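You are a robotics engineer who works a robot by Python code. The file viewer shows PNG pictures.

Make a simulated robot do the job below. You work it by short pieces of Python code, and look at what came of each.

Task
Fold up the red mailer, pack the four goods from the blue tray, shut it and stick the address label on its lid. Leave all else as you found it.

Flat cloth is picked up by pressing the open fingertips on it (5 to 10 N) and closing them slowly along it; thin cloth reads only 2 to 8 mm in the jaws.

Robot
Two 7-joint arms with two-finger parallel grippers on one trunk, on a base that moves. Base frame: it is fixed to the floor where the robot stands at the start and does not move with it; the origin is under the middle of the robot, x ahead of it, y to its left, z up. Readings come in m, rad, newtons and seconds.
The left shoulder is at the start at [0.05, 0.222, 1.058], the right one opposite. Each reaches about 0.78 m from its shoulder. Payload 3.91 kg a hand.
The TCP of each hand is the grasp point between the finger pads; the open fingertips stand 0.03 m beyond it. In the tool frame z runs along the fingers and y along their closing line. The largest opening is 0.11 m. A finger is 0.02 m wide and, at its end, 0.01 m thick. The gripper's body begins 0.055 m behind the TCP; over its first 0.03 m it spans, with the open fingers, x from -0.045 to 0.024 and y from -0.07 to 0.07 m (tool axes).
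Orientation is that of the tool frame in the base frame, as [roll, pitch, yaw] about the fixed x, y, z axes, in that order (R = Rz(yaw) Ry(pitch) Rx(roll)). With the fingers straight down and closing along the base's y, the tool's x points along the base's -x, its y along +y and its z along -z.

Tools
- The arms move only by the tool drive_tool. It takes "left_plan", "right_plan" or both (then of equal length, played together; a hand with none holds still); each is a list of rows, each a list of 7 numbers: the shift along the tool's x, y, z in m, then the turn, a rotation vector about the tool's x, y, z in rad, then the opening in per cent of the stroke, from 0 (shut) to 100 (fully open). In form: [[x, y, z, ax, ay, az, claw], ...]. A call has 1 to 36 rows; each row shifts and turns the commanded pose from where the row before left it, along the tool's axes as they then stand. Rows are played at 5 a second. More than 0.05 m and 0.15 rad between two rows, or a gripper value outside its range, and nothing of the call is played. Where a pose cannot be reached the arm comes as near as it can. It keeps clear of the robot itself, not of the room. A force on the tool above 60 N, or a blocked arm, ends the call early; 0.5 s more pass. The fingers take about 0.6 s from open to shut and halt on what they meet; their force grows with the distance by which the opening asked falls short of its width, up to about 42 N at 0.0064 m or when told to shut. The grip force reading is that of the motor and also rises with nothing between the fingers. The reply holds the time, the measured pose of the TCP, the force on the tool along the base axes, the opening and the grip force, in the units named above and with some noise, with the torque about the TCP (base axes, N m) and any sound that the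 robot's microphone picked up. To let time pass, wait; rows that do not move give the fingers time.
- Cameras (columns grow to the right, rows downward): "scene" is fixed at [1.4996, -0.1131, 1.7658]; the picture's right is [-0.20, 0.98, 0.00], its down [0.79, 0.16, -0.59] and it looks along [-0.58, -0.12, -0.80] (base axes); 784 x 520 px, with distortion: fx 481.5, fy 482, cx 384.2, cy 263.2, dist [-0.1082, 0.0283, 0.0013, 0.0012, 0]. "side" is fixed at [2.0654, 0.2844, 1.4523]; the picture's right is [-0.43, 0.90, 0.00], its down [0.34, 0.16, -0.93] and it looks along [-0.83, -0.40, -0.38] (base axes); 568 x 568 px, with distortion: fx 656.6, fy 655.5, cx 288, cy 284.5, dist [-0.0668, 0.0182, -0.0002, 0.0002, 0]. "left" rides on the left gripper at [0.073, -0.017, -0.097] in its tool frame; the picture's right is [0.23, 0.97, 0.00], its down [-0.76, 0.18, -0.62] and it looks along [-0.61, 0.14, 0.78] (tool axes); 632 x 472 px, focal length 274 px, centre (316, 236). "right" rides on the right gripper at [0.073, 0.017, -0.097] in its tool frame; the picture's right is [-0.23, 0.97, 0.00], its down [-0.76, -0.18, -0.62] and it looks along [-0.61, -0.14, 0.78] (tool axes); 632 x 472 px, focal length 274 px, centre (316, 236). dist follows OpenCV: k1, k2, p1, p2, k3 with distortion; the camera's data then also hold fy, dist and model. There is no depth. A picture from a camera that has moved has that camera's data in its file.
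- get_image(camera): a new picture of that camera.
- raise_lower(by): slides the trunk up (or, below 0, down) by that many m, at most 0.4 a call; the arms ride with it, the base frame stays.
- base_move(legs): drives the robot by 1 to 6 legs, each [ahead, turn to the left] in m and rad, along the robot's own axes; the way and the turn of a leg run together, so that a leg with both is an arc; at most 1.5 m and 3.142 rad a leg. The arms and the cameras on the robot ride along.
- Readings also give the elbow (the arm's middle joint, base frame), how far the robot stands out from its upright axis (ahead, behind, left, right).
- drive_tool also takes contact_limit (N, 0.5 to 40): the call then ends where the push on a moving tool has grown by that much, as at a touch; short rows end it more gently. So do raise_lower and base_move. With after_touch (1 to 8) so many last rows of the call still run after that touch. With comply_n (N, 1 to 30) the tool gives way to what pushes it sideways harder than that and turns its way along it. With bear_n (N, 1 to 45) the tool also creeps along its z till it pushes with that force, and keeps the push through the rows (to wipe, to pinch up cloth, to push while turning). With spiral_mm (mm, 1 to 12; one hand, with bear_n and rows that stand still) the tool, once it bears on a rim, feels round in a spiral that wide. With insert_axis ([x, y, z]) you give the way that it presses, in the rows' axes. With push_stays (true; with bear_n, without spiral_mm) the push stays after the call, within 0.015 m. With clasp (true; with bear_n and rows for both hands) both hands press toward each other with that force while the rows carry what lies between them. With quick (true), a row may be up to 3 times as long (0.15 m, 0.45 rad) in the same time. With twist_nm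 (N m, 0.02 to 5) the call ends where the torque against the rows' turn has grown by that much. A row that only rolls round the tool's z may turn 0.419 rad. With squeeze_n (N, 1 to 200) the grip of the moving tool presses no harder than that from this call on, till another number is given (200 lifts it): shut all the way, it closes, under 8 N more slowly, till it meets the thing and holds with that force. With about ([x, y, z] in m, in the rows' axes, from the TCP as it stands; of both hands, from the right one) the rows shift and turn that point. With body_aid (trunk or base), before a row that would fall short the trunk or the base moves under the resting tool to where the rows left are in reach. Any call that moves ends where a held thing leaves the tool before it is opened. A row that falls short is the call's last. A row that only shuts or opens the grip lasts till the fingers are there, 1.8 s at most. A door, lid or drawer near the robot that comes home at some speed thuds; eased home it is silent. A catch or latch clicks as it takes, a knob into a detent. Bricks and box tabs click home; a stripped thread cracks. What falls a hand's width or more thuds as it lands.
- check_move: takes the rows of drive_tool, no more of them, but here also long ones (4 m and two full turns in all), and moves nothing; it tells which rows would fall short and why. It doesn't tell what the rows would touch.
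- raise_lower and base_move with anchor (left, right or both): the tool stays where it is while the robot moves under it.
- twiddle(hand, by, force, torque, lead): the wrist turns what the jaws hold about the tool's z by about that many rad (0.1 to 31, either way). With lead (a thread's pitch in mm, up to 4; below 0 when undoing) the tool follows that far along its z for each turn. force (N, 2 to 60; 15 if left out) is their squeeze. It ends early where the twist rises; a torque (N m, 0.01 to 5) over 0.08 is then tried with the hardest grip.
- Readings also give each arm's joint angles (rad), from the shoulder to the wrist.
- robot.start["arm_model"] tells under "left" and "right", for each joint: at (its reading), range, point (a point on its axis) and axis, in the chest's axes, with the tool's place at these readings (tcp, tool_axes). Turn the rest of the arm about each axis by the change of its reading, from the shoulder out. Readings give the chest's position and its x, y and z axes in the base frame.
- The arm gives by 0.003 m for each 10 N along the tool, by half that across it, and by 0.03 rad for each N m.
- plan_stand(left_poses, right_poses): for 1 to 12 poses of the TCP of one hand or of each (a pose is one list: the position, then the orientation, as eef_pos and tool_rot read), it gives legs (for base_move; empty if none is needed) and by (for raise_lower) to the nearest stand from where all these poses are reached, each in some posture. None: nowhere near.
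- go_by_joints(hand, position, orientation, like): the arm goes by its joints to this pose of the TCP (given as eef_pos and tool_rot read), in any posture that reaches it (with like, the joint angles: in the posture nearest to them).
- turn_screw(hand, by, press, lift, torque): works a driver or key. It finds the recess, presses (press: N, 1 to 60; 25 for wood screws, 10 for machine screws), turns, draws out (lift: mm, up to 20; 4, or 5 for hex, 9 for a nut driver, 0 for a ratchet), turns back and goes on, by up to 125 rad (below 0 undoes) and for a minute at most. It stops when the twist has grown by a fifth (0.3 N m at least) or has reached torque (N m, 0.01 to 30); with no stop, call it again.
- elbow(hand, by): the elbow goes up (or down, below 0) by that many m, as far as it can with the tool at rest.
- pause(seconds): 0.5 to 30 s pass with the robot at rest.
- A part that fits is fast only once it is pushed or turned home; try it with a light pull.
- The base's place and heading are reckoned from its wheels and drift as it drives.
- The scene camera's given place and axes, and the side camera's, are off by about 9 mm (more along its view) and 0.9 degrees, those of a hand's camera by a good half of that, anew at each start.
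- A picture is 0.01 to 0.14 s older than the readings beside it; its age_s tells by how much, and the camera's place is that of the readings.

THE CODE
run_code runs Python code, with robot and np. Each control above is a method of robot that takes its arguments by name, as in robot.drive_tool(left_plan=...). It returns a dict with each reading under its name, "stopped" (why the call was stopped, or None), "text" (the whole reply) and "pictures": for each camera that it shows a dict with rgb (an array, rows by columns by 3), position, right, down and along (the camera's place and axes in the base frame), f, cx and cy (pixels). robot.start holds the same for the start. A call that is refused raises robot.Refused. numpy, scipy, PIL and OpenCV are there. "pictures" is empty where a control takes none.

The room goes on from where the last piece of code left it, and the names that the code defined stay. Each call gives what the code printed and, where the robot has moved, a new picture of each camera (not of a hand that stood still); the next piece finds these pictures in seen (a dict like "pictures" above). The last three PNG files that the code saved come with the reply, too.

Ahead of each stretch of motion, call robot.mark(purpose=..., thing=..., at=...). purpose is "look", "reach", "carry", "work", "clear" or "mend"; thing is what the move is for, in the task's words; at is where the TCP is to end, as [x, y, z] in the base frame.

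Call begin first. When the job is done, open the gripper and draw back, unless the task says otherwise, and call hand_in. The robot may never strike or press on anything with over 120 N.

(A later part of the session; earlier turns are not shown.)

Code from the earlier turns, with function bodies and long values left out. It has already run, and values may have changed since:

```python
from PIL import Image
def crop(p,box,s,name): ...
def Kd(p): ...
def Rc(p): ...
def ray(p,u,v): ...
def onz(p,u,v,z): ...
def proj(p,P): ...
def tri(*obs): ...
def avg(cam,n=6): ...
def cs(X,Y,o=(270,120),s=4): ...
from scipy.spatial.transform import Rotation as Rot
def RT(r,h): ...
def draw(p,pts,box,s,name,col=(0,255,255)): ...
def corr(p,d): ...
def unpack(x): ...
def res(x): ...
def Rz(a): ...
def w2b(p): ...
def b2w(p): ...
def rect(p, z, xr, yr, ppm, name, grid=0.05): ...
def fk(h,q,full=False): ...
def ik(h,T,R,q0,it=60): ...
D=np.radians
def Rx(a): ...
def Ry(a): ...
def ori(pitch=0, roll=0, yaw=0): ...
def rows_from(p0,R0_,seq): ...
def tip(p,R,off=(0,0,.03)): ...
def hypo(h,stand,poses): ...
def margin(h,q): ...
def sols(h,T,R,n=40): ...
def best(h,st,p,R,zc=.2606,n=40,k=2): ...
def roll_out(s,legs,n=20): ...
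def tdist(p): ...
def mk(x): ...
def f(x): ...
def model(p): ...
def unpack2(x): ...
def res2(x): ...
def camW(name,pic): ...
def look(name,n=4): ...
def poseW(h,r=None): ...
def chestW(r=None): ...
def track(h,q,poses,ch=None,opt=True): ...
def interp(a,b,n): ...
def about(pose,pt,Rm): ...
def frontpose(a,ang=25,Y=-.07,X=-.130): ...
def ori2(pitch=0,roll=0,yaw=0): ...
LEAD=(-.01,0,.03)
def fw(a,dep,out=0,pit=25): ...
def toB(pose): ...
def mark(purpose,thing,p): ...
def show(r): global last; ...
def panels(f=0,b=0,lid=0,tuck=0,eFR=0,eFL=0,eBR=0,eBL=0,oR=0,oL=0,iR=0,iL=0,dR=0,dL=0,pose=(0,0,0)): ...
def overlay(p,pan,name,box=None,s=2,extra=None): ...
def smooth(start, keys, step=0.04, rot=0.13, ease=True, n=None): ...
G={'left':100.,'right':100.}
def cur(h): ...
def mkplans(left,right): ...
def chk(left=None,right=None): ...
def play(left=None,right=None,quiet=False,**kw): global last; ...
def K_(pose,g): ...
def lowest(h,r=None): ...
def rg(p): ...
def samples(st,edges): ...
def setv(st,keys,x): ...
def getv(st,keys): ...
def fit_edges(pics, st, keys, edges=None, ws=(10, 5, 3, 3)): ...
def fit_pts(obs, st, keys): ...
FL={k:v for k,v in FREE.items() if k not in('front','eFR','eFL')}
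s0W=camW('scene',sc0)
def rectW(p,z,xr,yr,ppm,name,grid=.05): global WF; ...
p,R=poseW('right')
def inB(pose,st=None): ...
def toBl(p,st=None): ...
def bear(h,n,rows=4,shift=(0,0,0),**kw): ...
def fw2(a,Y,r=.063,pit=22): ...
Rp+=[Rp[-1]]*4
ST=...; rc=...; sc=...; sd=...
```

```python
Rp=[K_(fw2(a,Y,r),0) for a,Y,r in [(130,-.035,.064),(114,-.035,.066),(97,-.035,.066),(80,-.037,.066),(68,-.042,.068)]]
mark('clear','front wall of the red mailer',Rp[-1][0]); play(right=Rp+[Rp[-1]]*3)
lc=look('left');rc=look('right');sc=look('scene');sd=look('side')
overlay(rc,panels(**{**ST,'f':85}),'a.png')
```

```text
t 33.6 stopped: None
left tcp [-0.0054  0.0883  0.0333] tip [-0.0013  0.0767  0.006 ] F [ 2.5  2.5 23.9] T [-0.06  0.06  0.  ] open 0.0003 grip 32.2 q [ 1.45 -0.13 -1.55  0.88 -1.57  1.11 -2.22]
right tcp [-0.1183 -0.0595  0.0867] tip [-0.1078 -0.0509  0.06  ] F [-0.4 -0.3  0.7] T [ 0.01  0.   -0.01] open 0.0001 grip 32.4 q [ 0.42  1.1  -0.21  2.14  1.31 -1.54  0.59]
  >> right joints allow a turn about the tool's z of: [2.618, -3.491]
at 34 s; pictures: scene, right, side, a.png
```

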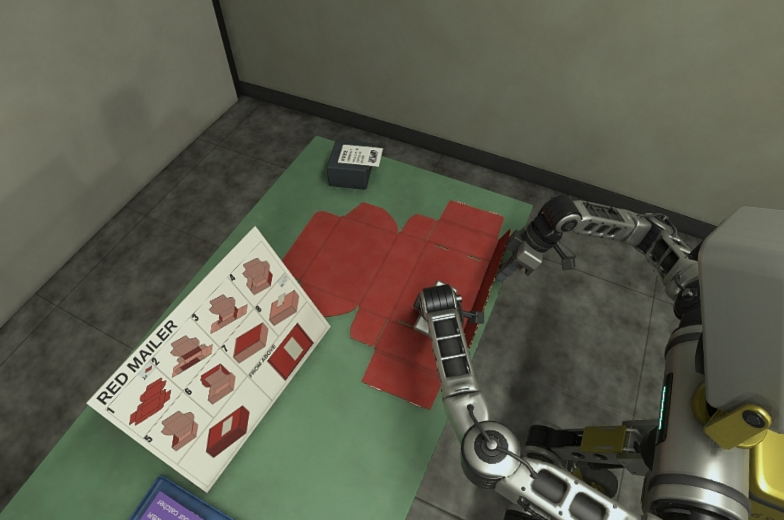

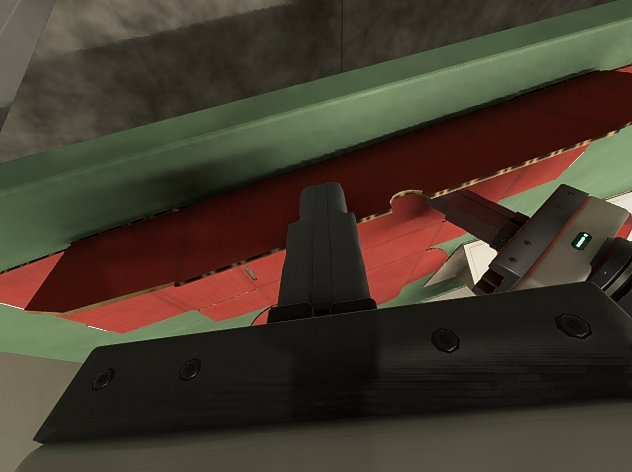

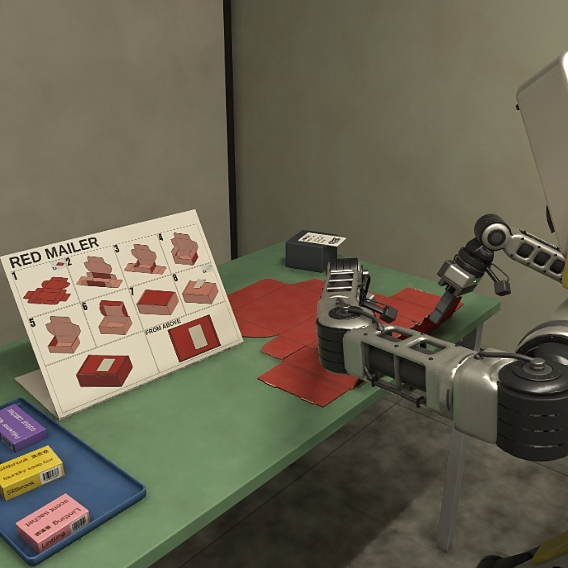

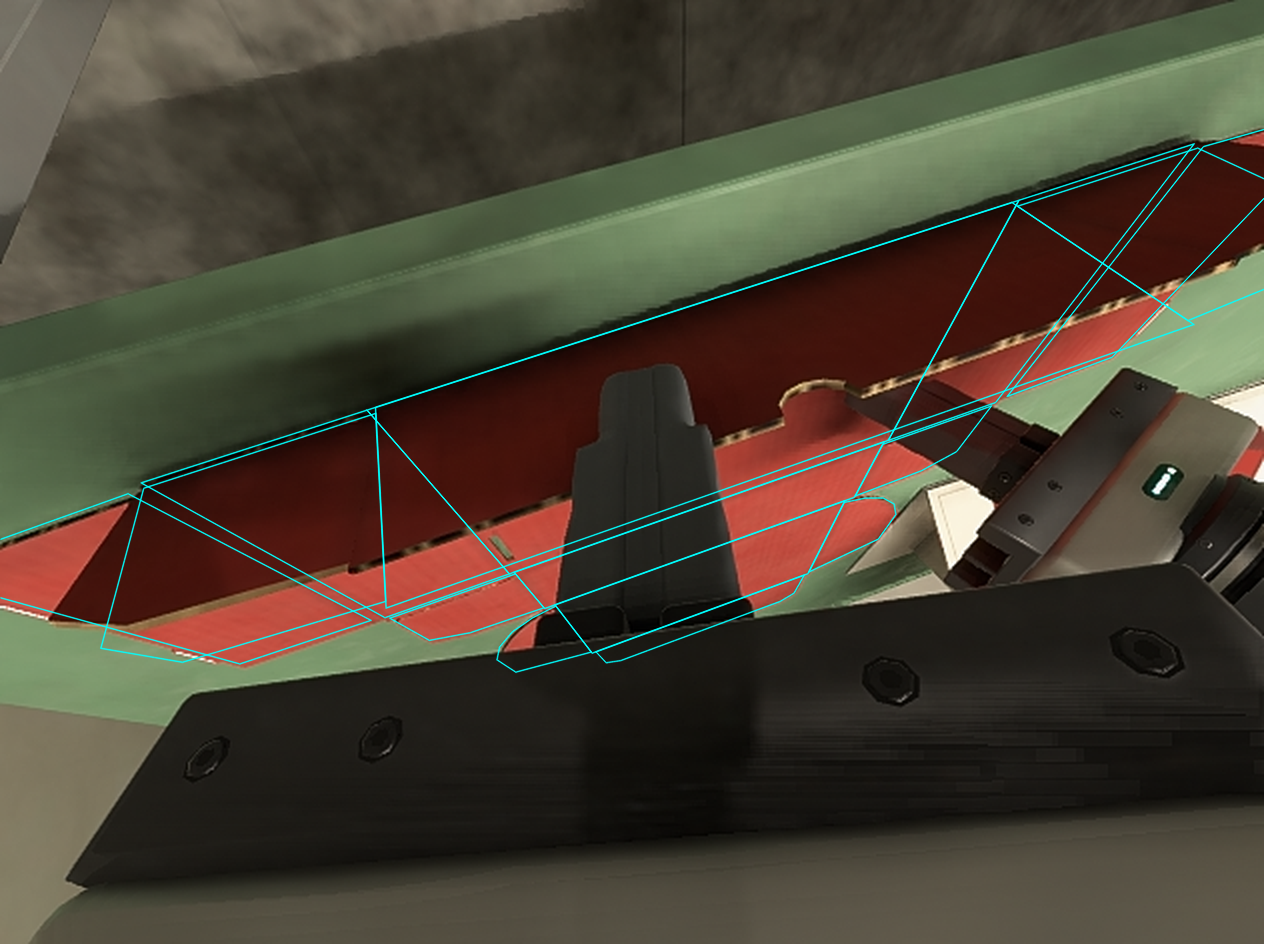

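```python
HZ=.0022
def panels(f=0,b=0,lid=0,tuck=0,eFR=0,eFL=0,eBR=0,eBL=0,oR=0,oL=0,iR=0,iL=0,dR=0,dL=0,pose=(0,0,0),frames=False):
    out={}; fr={}
    def H(pt,ax,a):
        M=np.eye(4); r=Rot.from_rotvec(np.array(ax,float)*D(a)).as_matrix(); M[:3,:3]=r; pt=np.array([*pt,HZ]); M[:3,3]=pt-r@pt; return M
    B=np.eye(4); B[:3,:3]=Rz(D(pose[2])); B[:2,3]=pose[:2]
    def add(n,M,pts): q=np.array([[x,y,.0011,1] for x,y in pts]); out[n]=(q@M.T)[:,:3]; fr[n]=M
    add('base',B,[(-.084,-.128),(-.084,.128),(.084,.128),(.084,-.128)])
    Fm=B@H((-.084,0),(0,1,0),f); add('front',Fm,[(-.084,-.1255),(-.1622,-.1255),(-.1622,.1255),(-.084,.1255)])
    Bm=B@H((.084,0),(0,-1,0),b); add('back',Bm,[(.084,-.1255),(.1622,-.1255),(.1622,.1255),(.084,.1255)])
    Lm=Bm@H((.162,0),(0,-1,0),lid); add('lid',Lm,[(.162,-.117),(.327,-.117),(.327,.117),(.162,.117)])
    add('tuck',Lm@H((.327,0),(0,-1,0),tuck),[(.327,-.113),(.385,-.111),(.399,-.096),(.399,.096),(.385,.111),(.327,.113)])
    for n,s,ef,eb,o,i,d in(('R',-1,eFR,eBR,oR,iR,dR),('L',1,eFL,eBL,oL,iL,dL)):
        ear=[(.087,.125),(.087,.2045),(.144,.2045),(.157,.18),(.160,.125)]
        add('eF'+n,Fm@H((0,s*.1245),(s,0,0),ef),[(-x,s*y) for x,y in ear]); add('eB'+n,Bm@H((0,s*.1245),(s,0,0),eb),[(x,s*y) for x,y in ear])
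        O=B@H((0,s*.128),(s,0,0),o); add('o'+n,O,[(-.084,s*.128),(-.084,s*.206),(.084,s*.206),(.084,s*.128)])
        I=O@H((0,s*.207),(s,0,0),i/2)@H((0,s*.213),(s,0,0),i/2); add('i'+n,I,[(-.081,s*.213),(-.0776,s*.289),(.0776,s*.289),(.081,s*.213)])
        add('d'+n,Lm@H((0,s*.117),(s,0,0),d),[(x,s*y) for x,y in[(.165,.117),(.172,.137),(.186,.157),(.21,.175),(.24,.187),(.296,.187),(.322,.117)]])
    return fr if frames else out
ST=fit_pts([(rc,'eFR',2,cs(50,622,(0,0),2)),(rc,'eFR',3,cs(122,624,(0,0),2)),(rc,'front',1,cs(352,570,(0,0),2)),(rc,'front',(1,2),cs(1150,293,(0,0),2))],ST,['f'])
overlay(sc,panels(**ST),'a.png',(420,190,580,400),6); overlay(lc,panels(**ST),'b.png')
crop(rc,(280,140,460,260),7,'c.png')
```

```text
fit {'f': 70.7} [-2.7  1.9 -1.   5.1 -5.1  1.4 -0.7]
at 34 s; pictures: a.png, b.png, c.png
```

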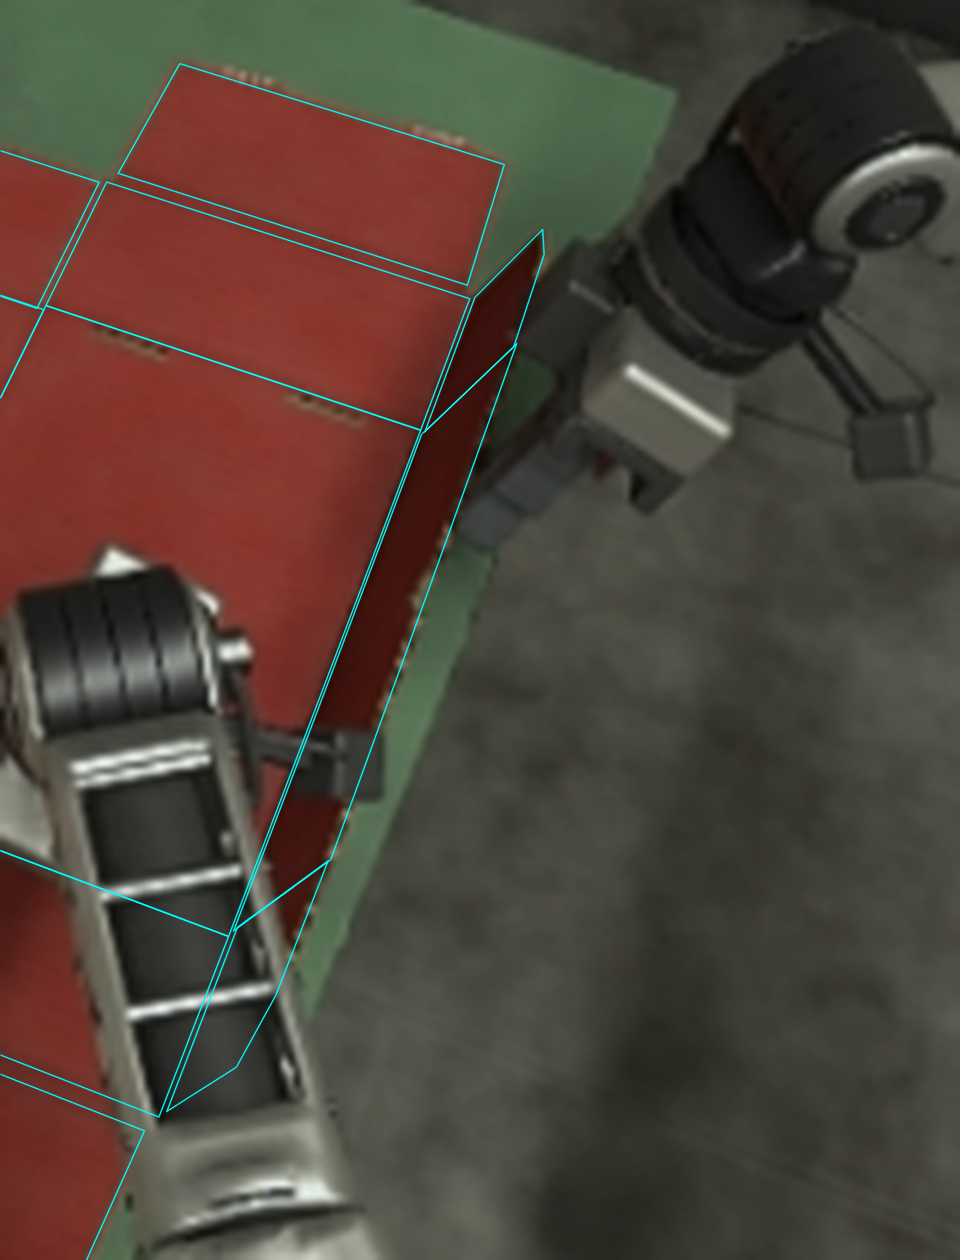

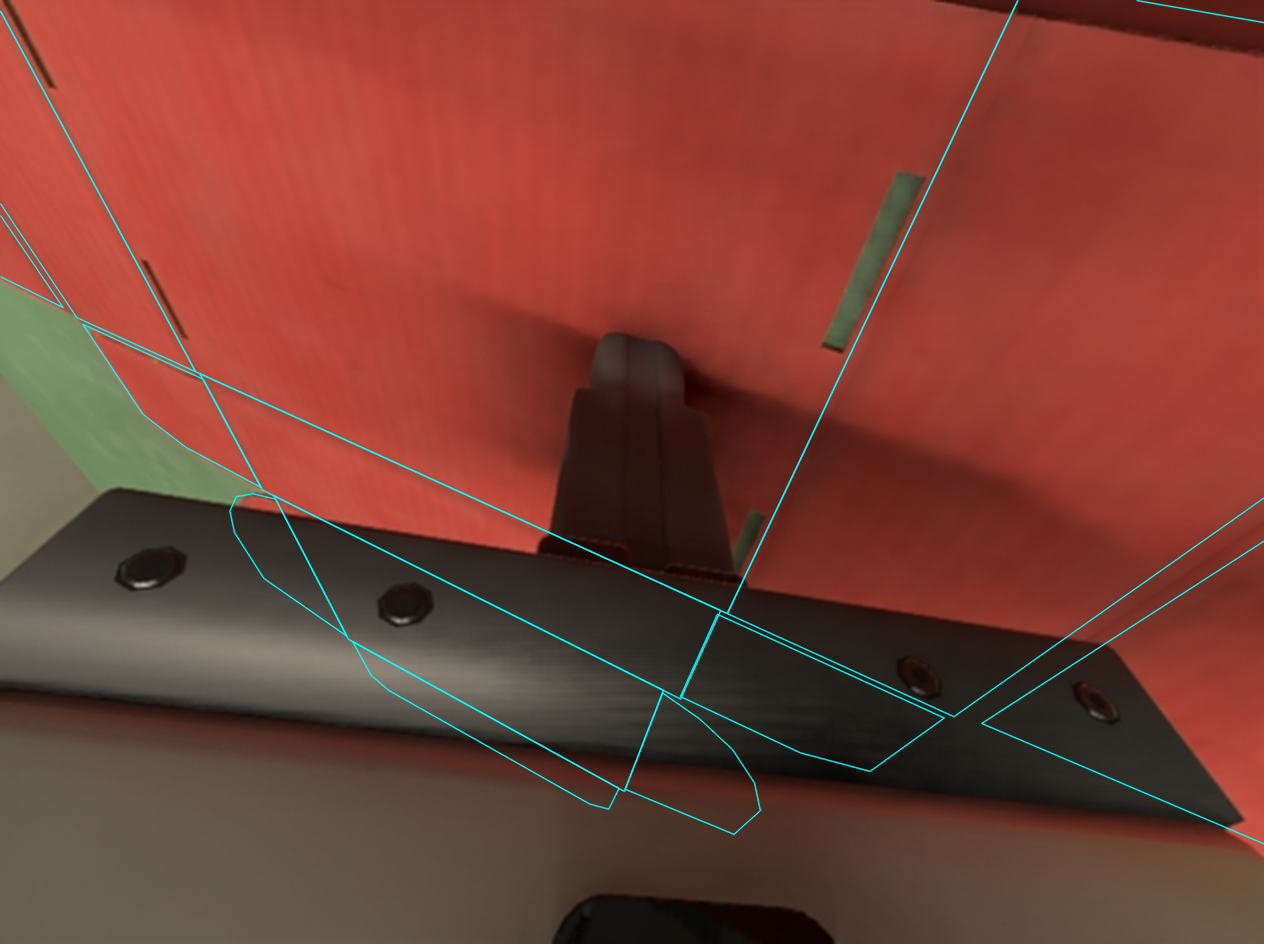

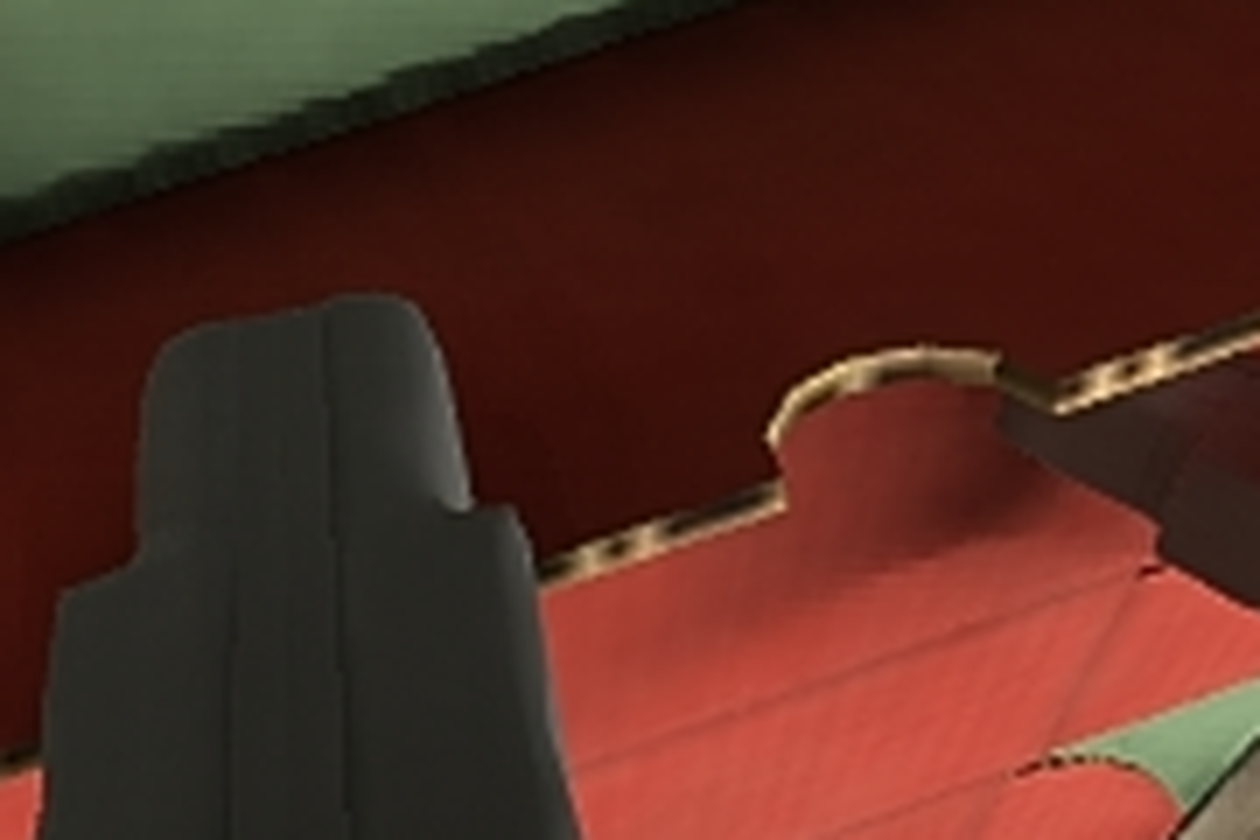

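```python
def tipcorners(w=0): return np.array([[x,s*y,.03] for x in(-.01,.01) for s in(-1,1) for y in(w/2+.008,)])
def onplane(R,pt,n,w=0,gap=0):
    # the fingertip's centre over pt, its deepest corner on the plane through pt (n points to the finger's side)
    c=tipcorners(w)@R.T; t=R[:,2]*.03; d=((c-t)@n).min()
    return (np.array(pt)-t+n*(gap-d),R)
def fw3(a,Y=-.035,r=.061,pit=22,gap=0):
    a=D(a); u=np.array([-np.cos(a),0,np.sin(a)]); nn=np.array([-np.sin(a),0,-np.cos(a)])
    c=np.array([-.084,Y,HZ])+r*u+.0022*nn; return inB(onplane(ori2(pit,12),c,nn,0,gap))
Rp=[K_(fw2(a,-.04,.064),0) for a in(78,94,110,124,134)]
Rp2=[K_(fw2(a,-.04,.064),0) for a in(134,134,138,146)]+[K_(fw3(a,-.04,r,pit),0) for a,r,pit in((154,.061,21),(161,.062,19),(166,.063,17))]
mark('work','crease the front wall of the red mailer',Rp2[-1][0])
if chk(right=Rp+Rp2):
    play(right=Rp,quiet=True)
    pL,RL=poseW('left')
    Lp=smooth(cur('left'),[(pL+[0,.012,.035],RL,0),(pL+[-.02,.04,.10],RL,0)],n=7)
    play(Lp,Rp2+[Rp2[-1]]*3)
    sc=look('scene');sd=look('side');rc=look('right')
    ST=fit_edges([sc,sd],ST,['x','y','yaw'],FL); overlay(rc,panels(**{**ST,'f':166}),'a.png')
```

```text
check: every row is in reach
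t 38.0 stopped: None
left tcp [-0.0253  0.1258  0.1201] tip [-0.0215  0.1145  0.0926] F [0.2 0.3 0.3] T [0.   0.03 0.01] open 0.0003 grip 32.2 q [ 1.6   0.04 -1.49  1.16 -1.51  1.26 -2.1 ]
right tcp [-0.0195 -0.0538  0.0622] tip [-0.0102 -0.0471  0.0345] F [-2.8 -0.7 24.2] T [ 0.06 -0.39 -0.04] open 0.0001 grip 32.5 q [ 0.78  0.82 -0.49  1.7   1.11 -1.63  0.45]
  >> left joints allow a turn about the tool's z of: [0.873, -5.061]
  >> right joints allow a turn about the tool's z of: [2.793, -3.491]
fit {'x': 27.51, 'y': -2.96, 'yaw': 4.22} n [111, 85] med 0.22
at 39 s; pictures: scene, right, left, side, a.png
```

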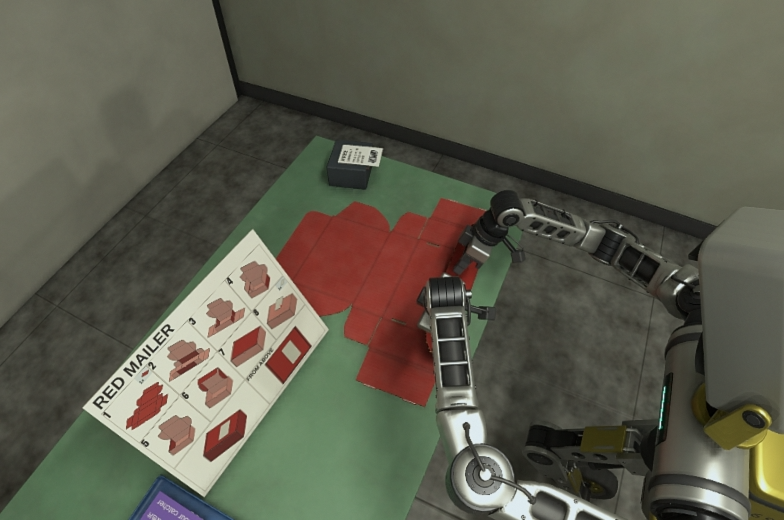

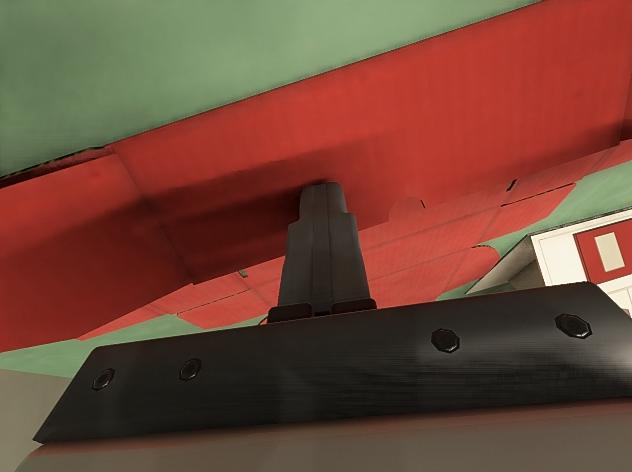

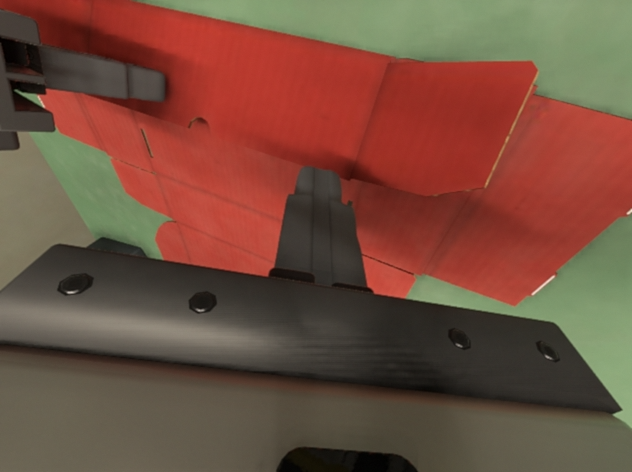

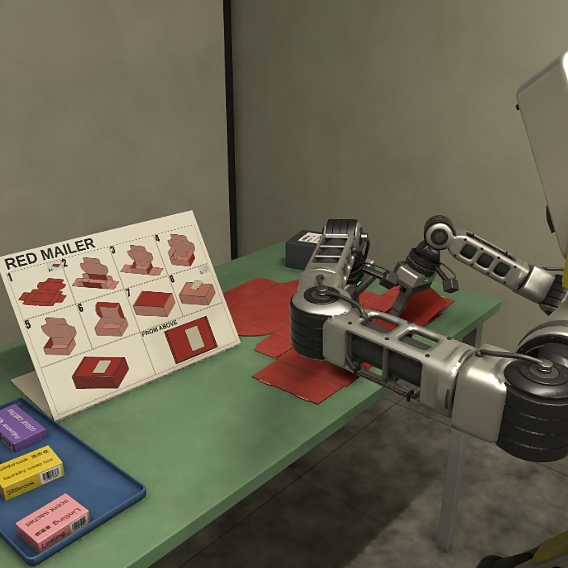

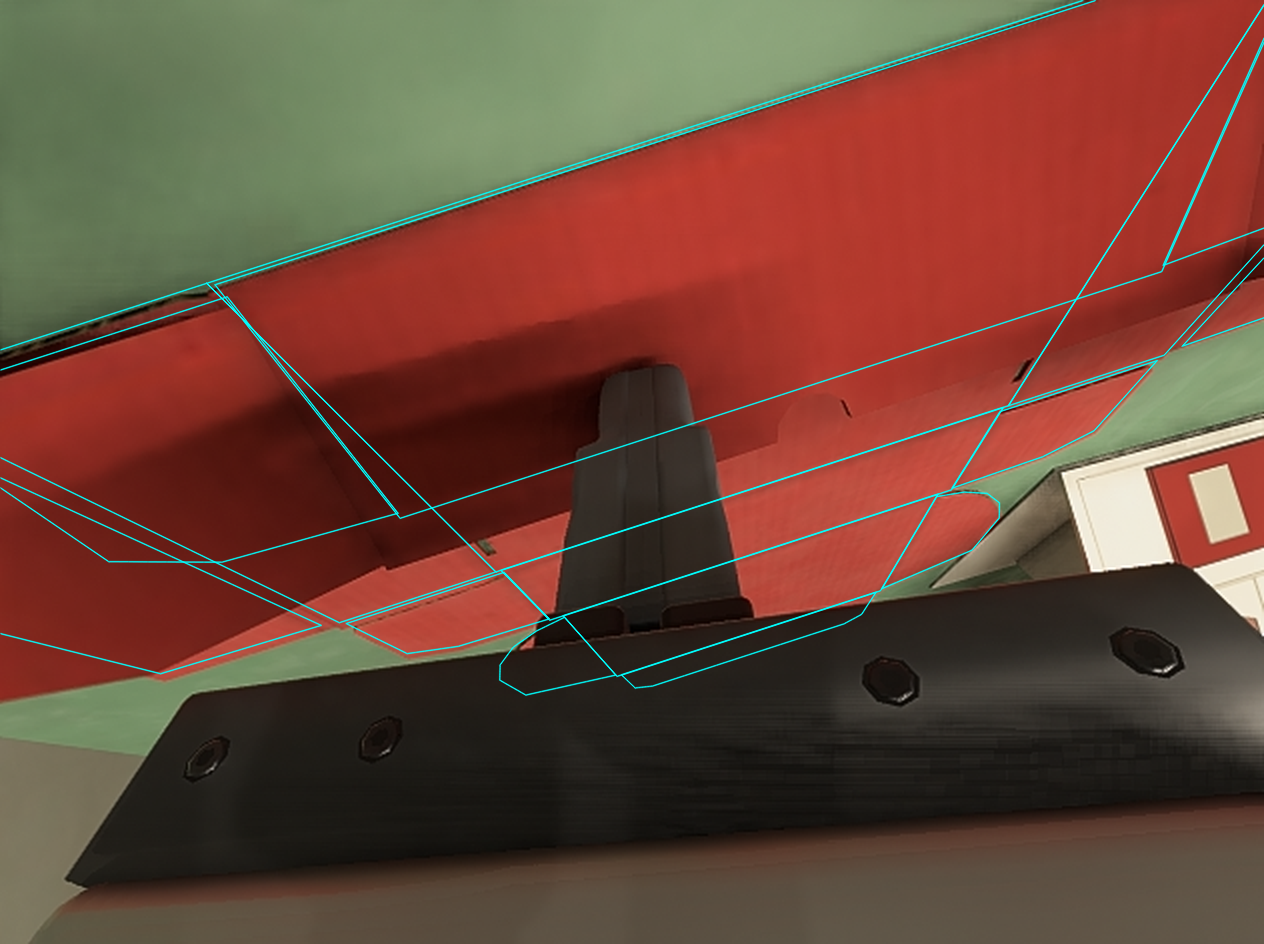

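```python
lc=look('left')
ST=fit_pts([(rc,'front',1,cs(388,568,(0,0),2)),(rc,'front',(1,2),cs(740,455,(0,0),2)),(lc,'front',(1,2),(250,146)),(lc,'front',2,(351,180)),
  (lc,'eFL',2,(484,188)),(lc,'eFL',1,(533,62)),(lc,'eFL',3,(437,196))],{**ST,'f':150,'eFL':-20},['f','eFL'])
overlay(lc,panels(**ST),'a.png'); overlay(sc,panels(**ST),'b.png',(330,170,600,430),4)
Image.fromarray(np.vstack([rectW(s0W,0,(.15,.3),(.1,.7),2000,None),rectW(sc,0,(.15,.3),(.1,.7),2000,None)])).save('c.png')
```

```text
fit {'f': 150.1, 'eFL': -22.3} [-1.  -1.8  2.5 -1.2 -1.9 -0.6  1.9 -1.2 11.   0.3 -8.6  0.6]
at 41 s; pictures: a.png, b.png, c.png
```

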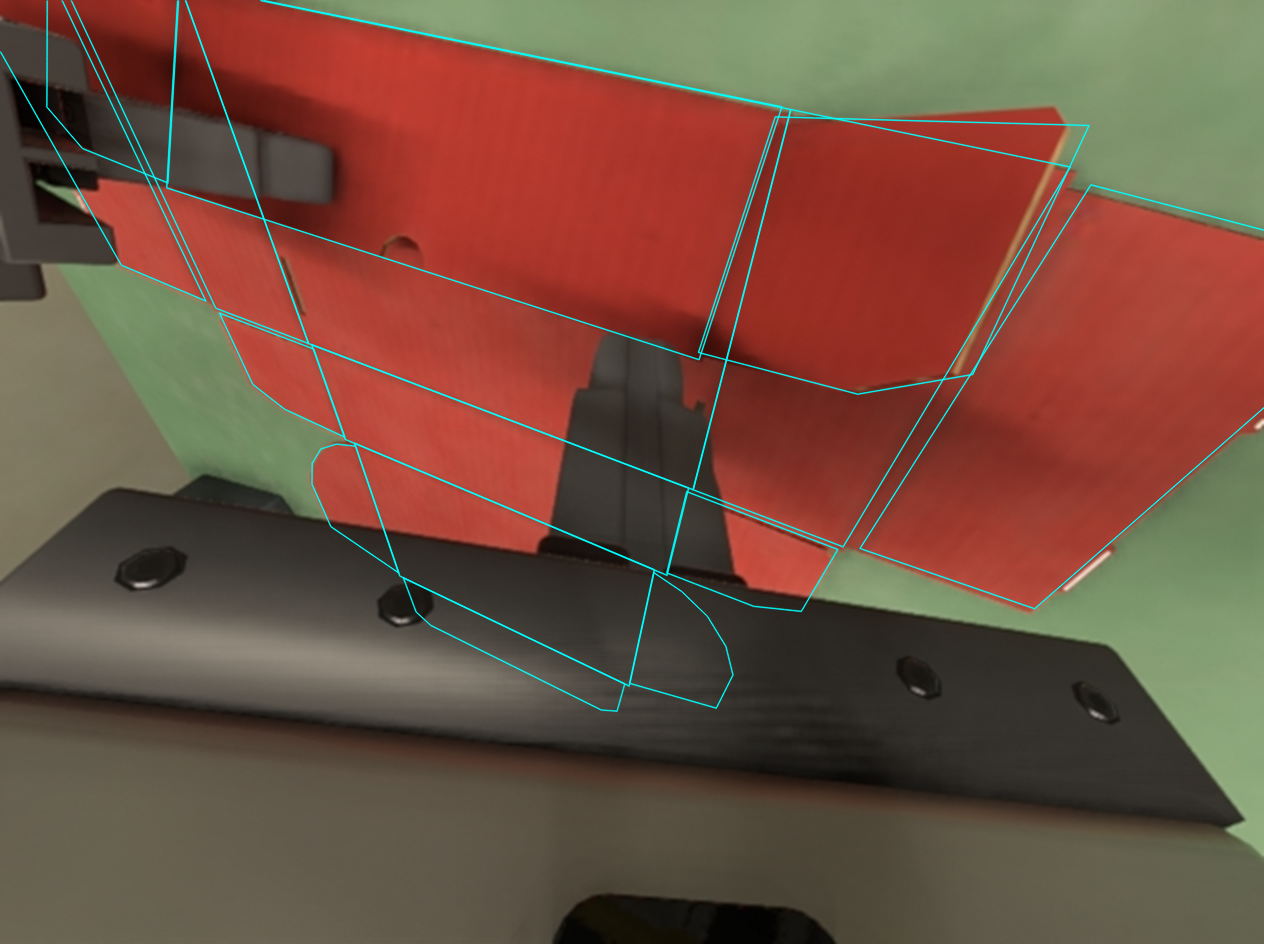

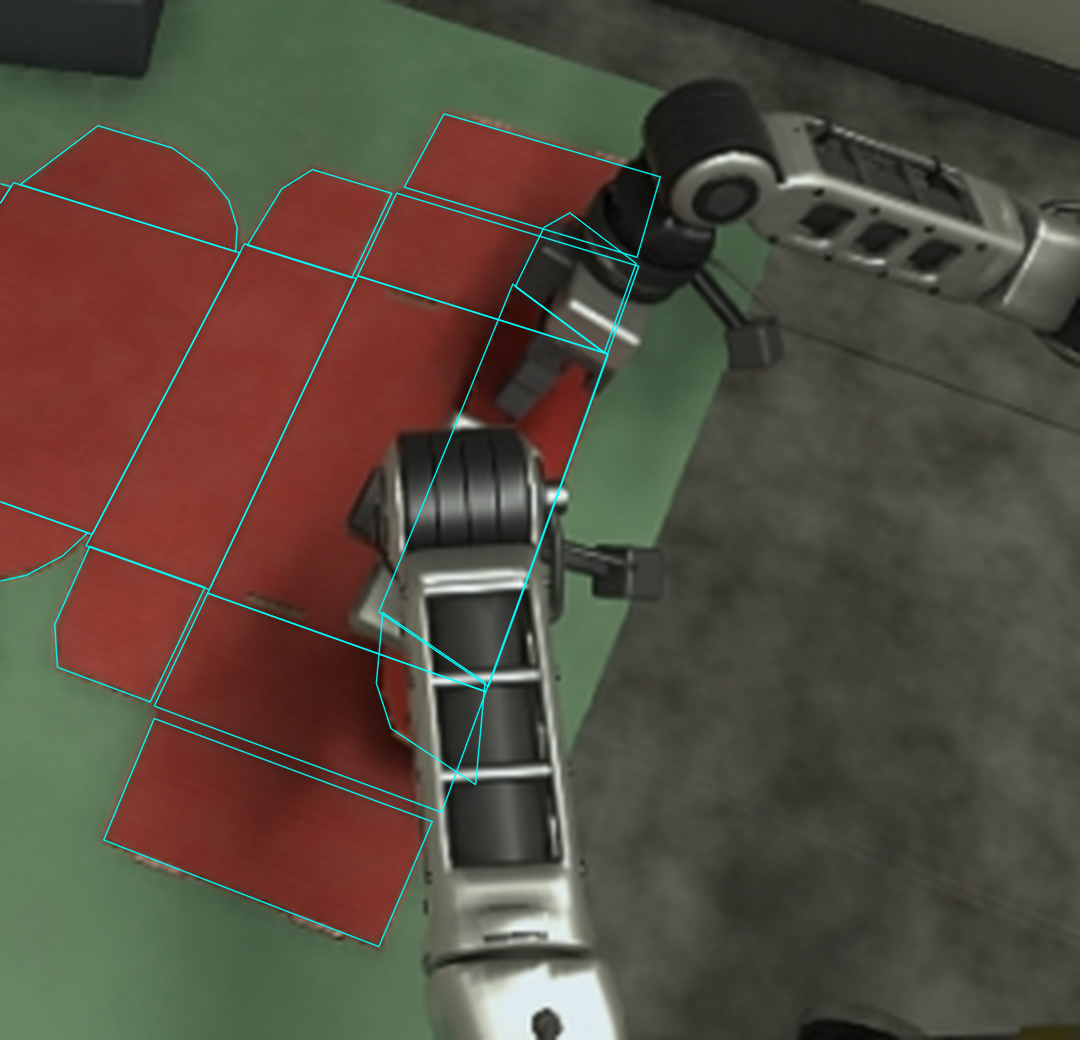

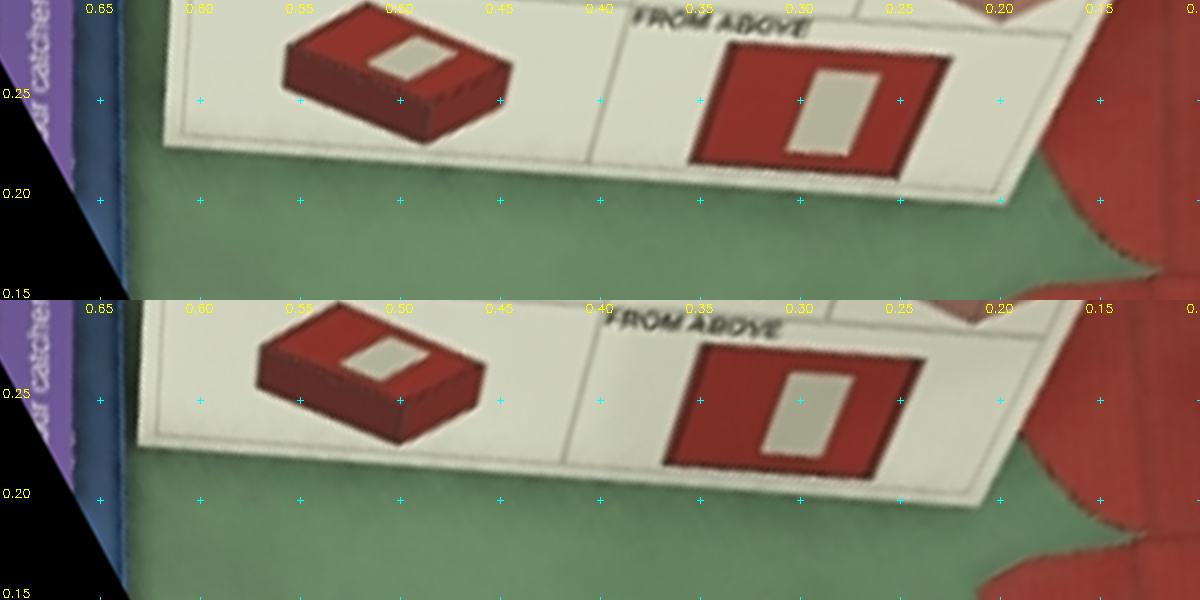

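```python
pR,RR=poseW('right'); tp=pR+RR[:,2]*.03
Rp=[]
for s in (.1,.3,.5,.7,.9,1):
    q=about((pR,RR),tp,Rz(D(-4*s))); Rp.append((q[0]+np.array([-.042,-.012,0])*s,q[1],0))
Lp=smooth(cur('left'),[K_(tip((.012,.085,.07),ori2(8,-22)),0),K_(tip((.017,.08,.03),ori2(8,-22)),0)],n=6)
mark('mend','red mailer, drawn back from the card',Rp[-1][0])
if chk(Lp,Rp):
    play(Lp,Rp)
    sc=look('scene');sd=look('side');lc=look('left')
    ST['pose']=(-.014,-.017,1); ST=fit_edges([sc,sd],ST,['x','y','yaw'],FL,ws=(14,8,4,3)); overlay(sc,panels(**ST),'a.png',(270,170,600,430),4)
```

```text
check: every row is in reach
t 43.8 stopped: None
left tcp [0.0126 0.0919 0.0587] tip [0.0164 0.0806 0.0312] F [0.7 0.1 0.5] T [ 0.02 -0.04  0.  ] open 0.0003 grip 32.7 q [ 1.49 -0.18 -1.52  0.75 -1.52  1.18 -2.31]
right tcp [-0.0613 -0.0621  0.0486] tip [-0.0524 -0.0562  0.0206] F [-1.4  1.5 -0.6] T [ 0.    0.   -0.04] open 0.0001 grip 32.5 q [ 0.63  0.92 -0.43  1.88  1.14 -1.63  0.58]
  >> left joints allow a turn about the tool's z of: [0.698, -5.236]
  >> right joints allow a turn about the tool's z of: [2.618, -3.665]
fit {'x': 38.69, 'y': -5.21, 'yaw': 4.51} n [117, 82] med 0.19
at 44 s; pictures: scene, right, left, side, a.png
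```

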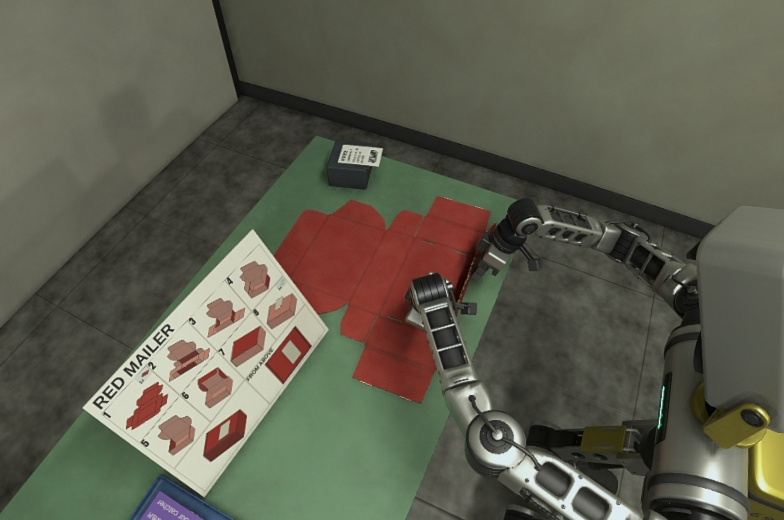

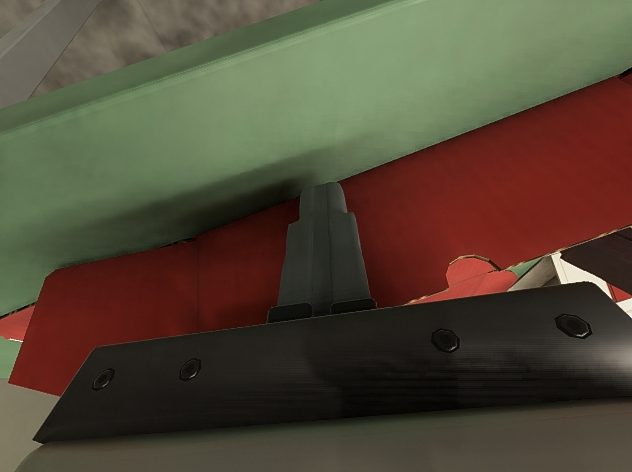

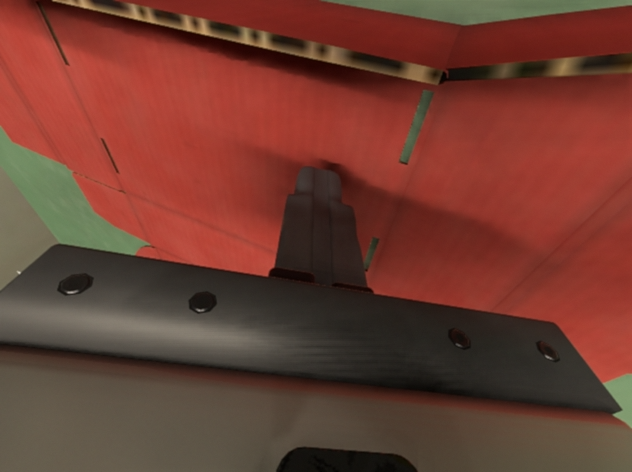

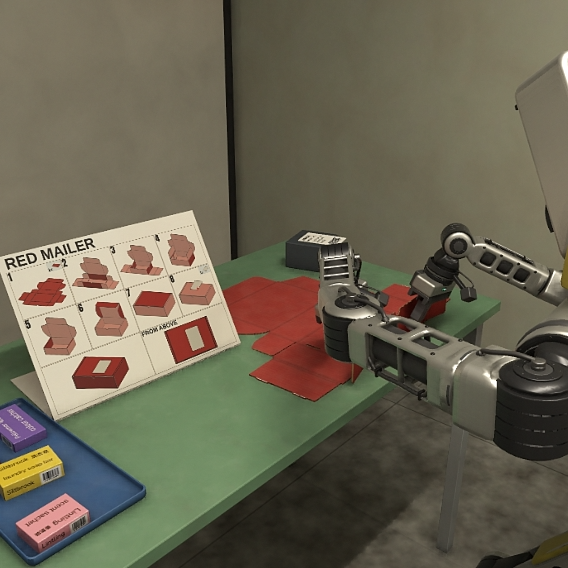

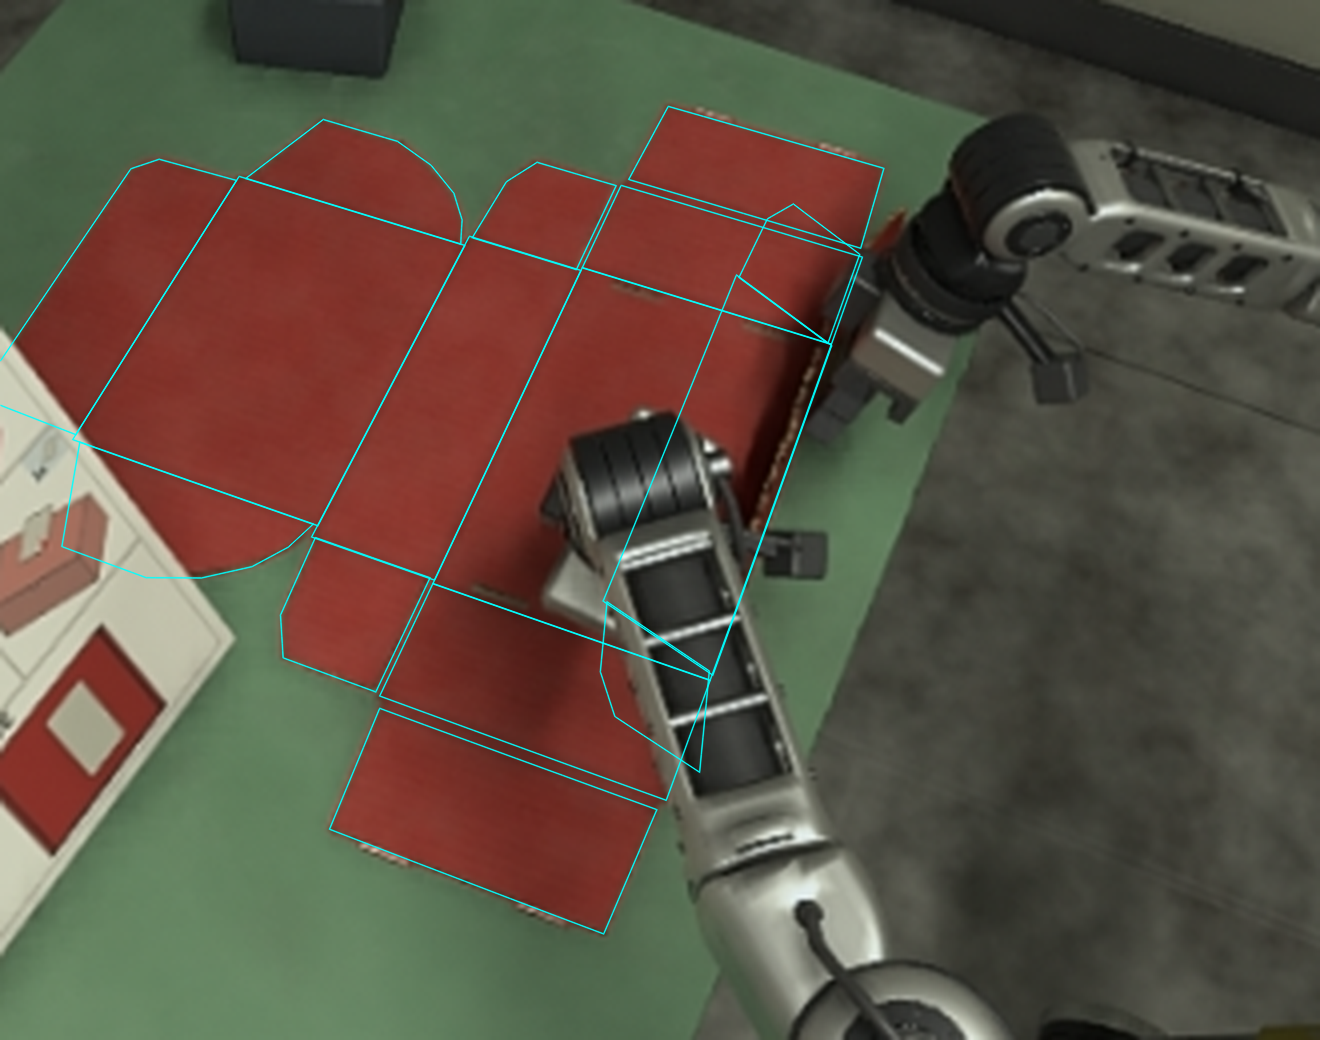

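```python
rc=look('right')
ST=fit_pts([(lc,'front',(1,2),(100,15)),(lc,'front',(1,2),(300,54)),(lc,'front',2,(442,77)),(lc,'eFL',(3,4),(600,68)),(lc,'eFL',(0,1),(600,11)),
   (rc,'front',(1,2),(430,296)),(rc,'front',(1,2),(590,243)),(rc,'eFR',1,(47,272)),(rc,'eFR',2,(8,384))],{**ST,'f':108,'eFL':-20,'eFR':-20},['f','eFL','eFR'])
overlay(lc,panels(**ST),'a.png'); overlay(rc,panels(**ST),'b.png')
Image.fromarray(np.vstack([rectW(s0W,0,(.15,.3),(.1,.7),2000,None),rectW(sc,0,(.15,.3),(.1,.7),2000,None)])).save('c.png')
print(toBl(poseW('right')[0]+poseW('right')[1]@np.array(LEAD)))
```

```text
fit {'f': 93.4, 'eFL': -10.8, 'eFR': -14.3} [ 5.5  4.6 -2.6 -0.2  1.   1.8 -3.1 -1.3 -2.7 -0.7  1.2  2.5]
[-0.0853 -0.0446  0.0236]
at 44 s; pictures: a.png, b.png, c.png
```

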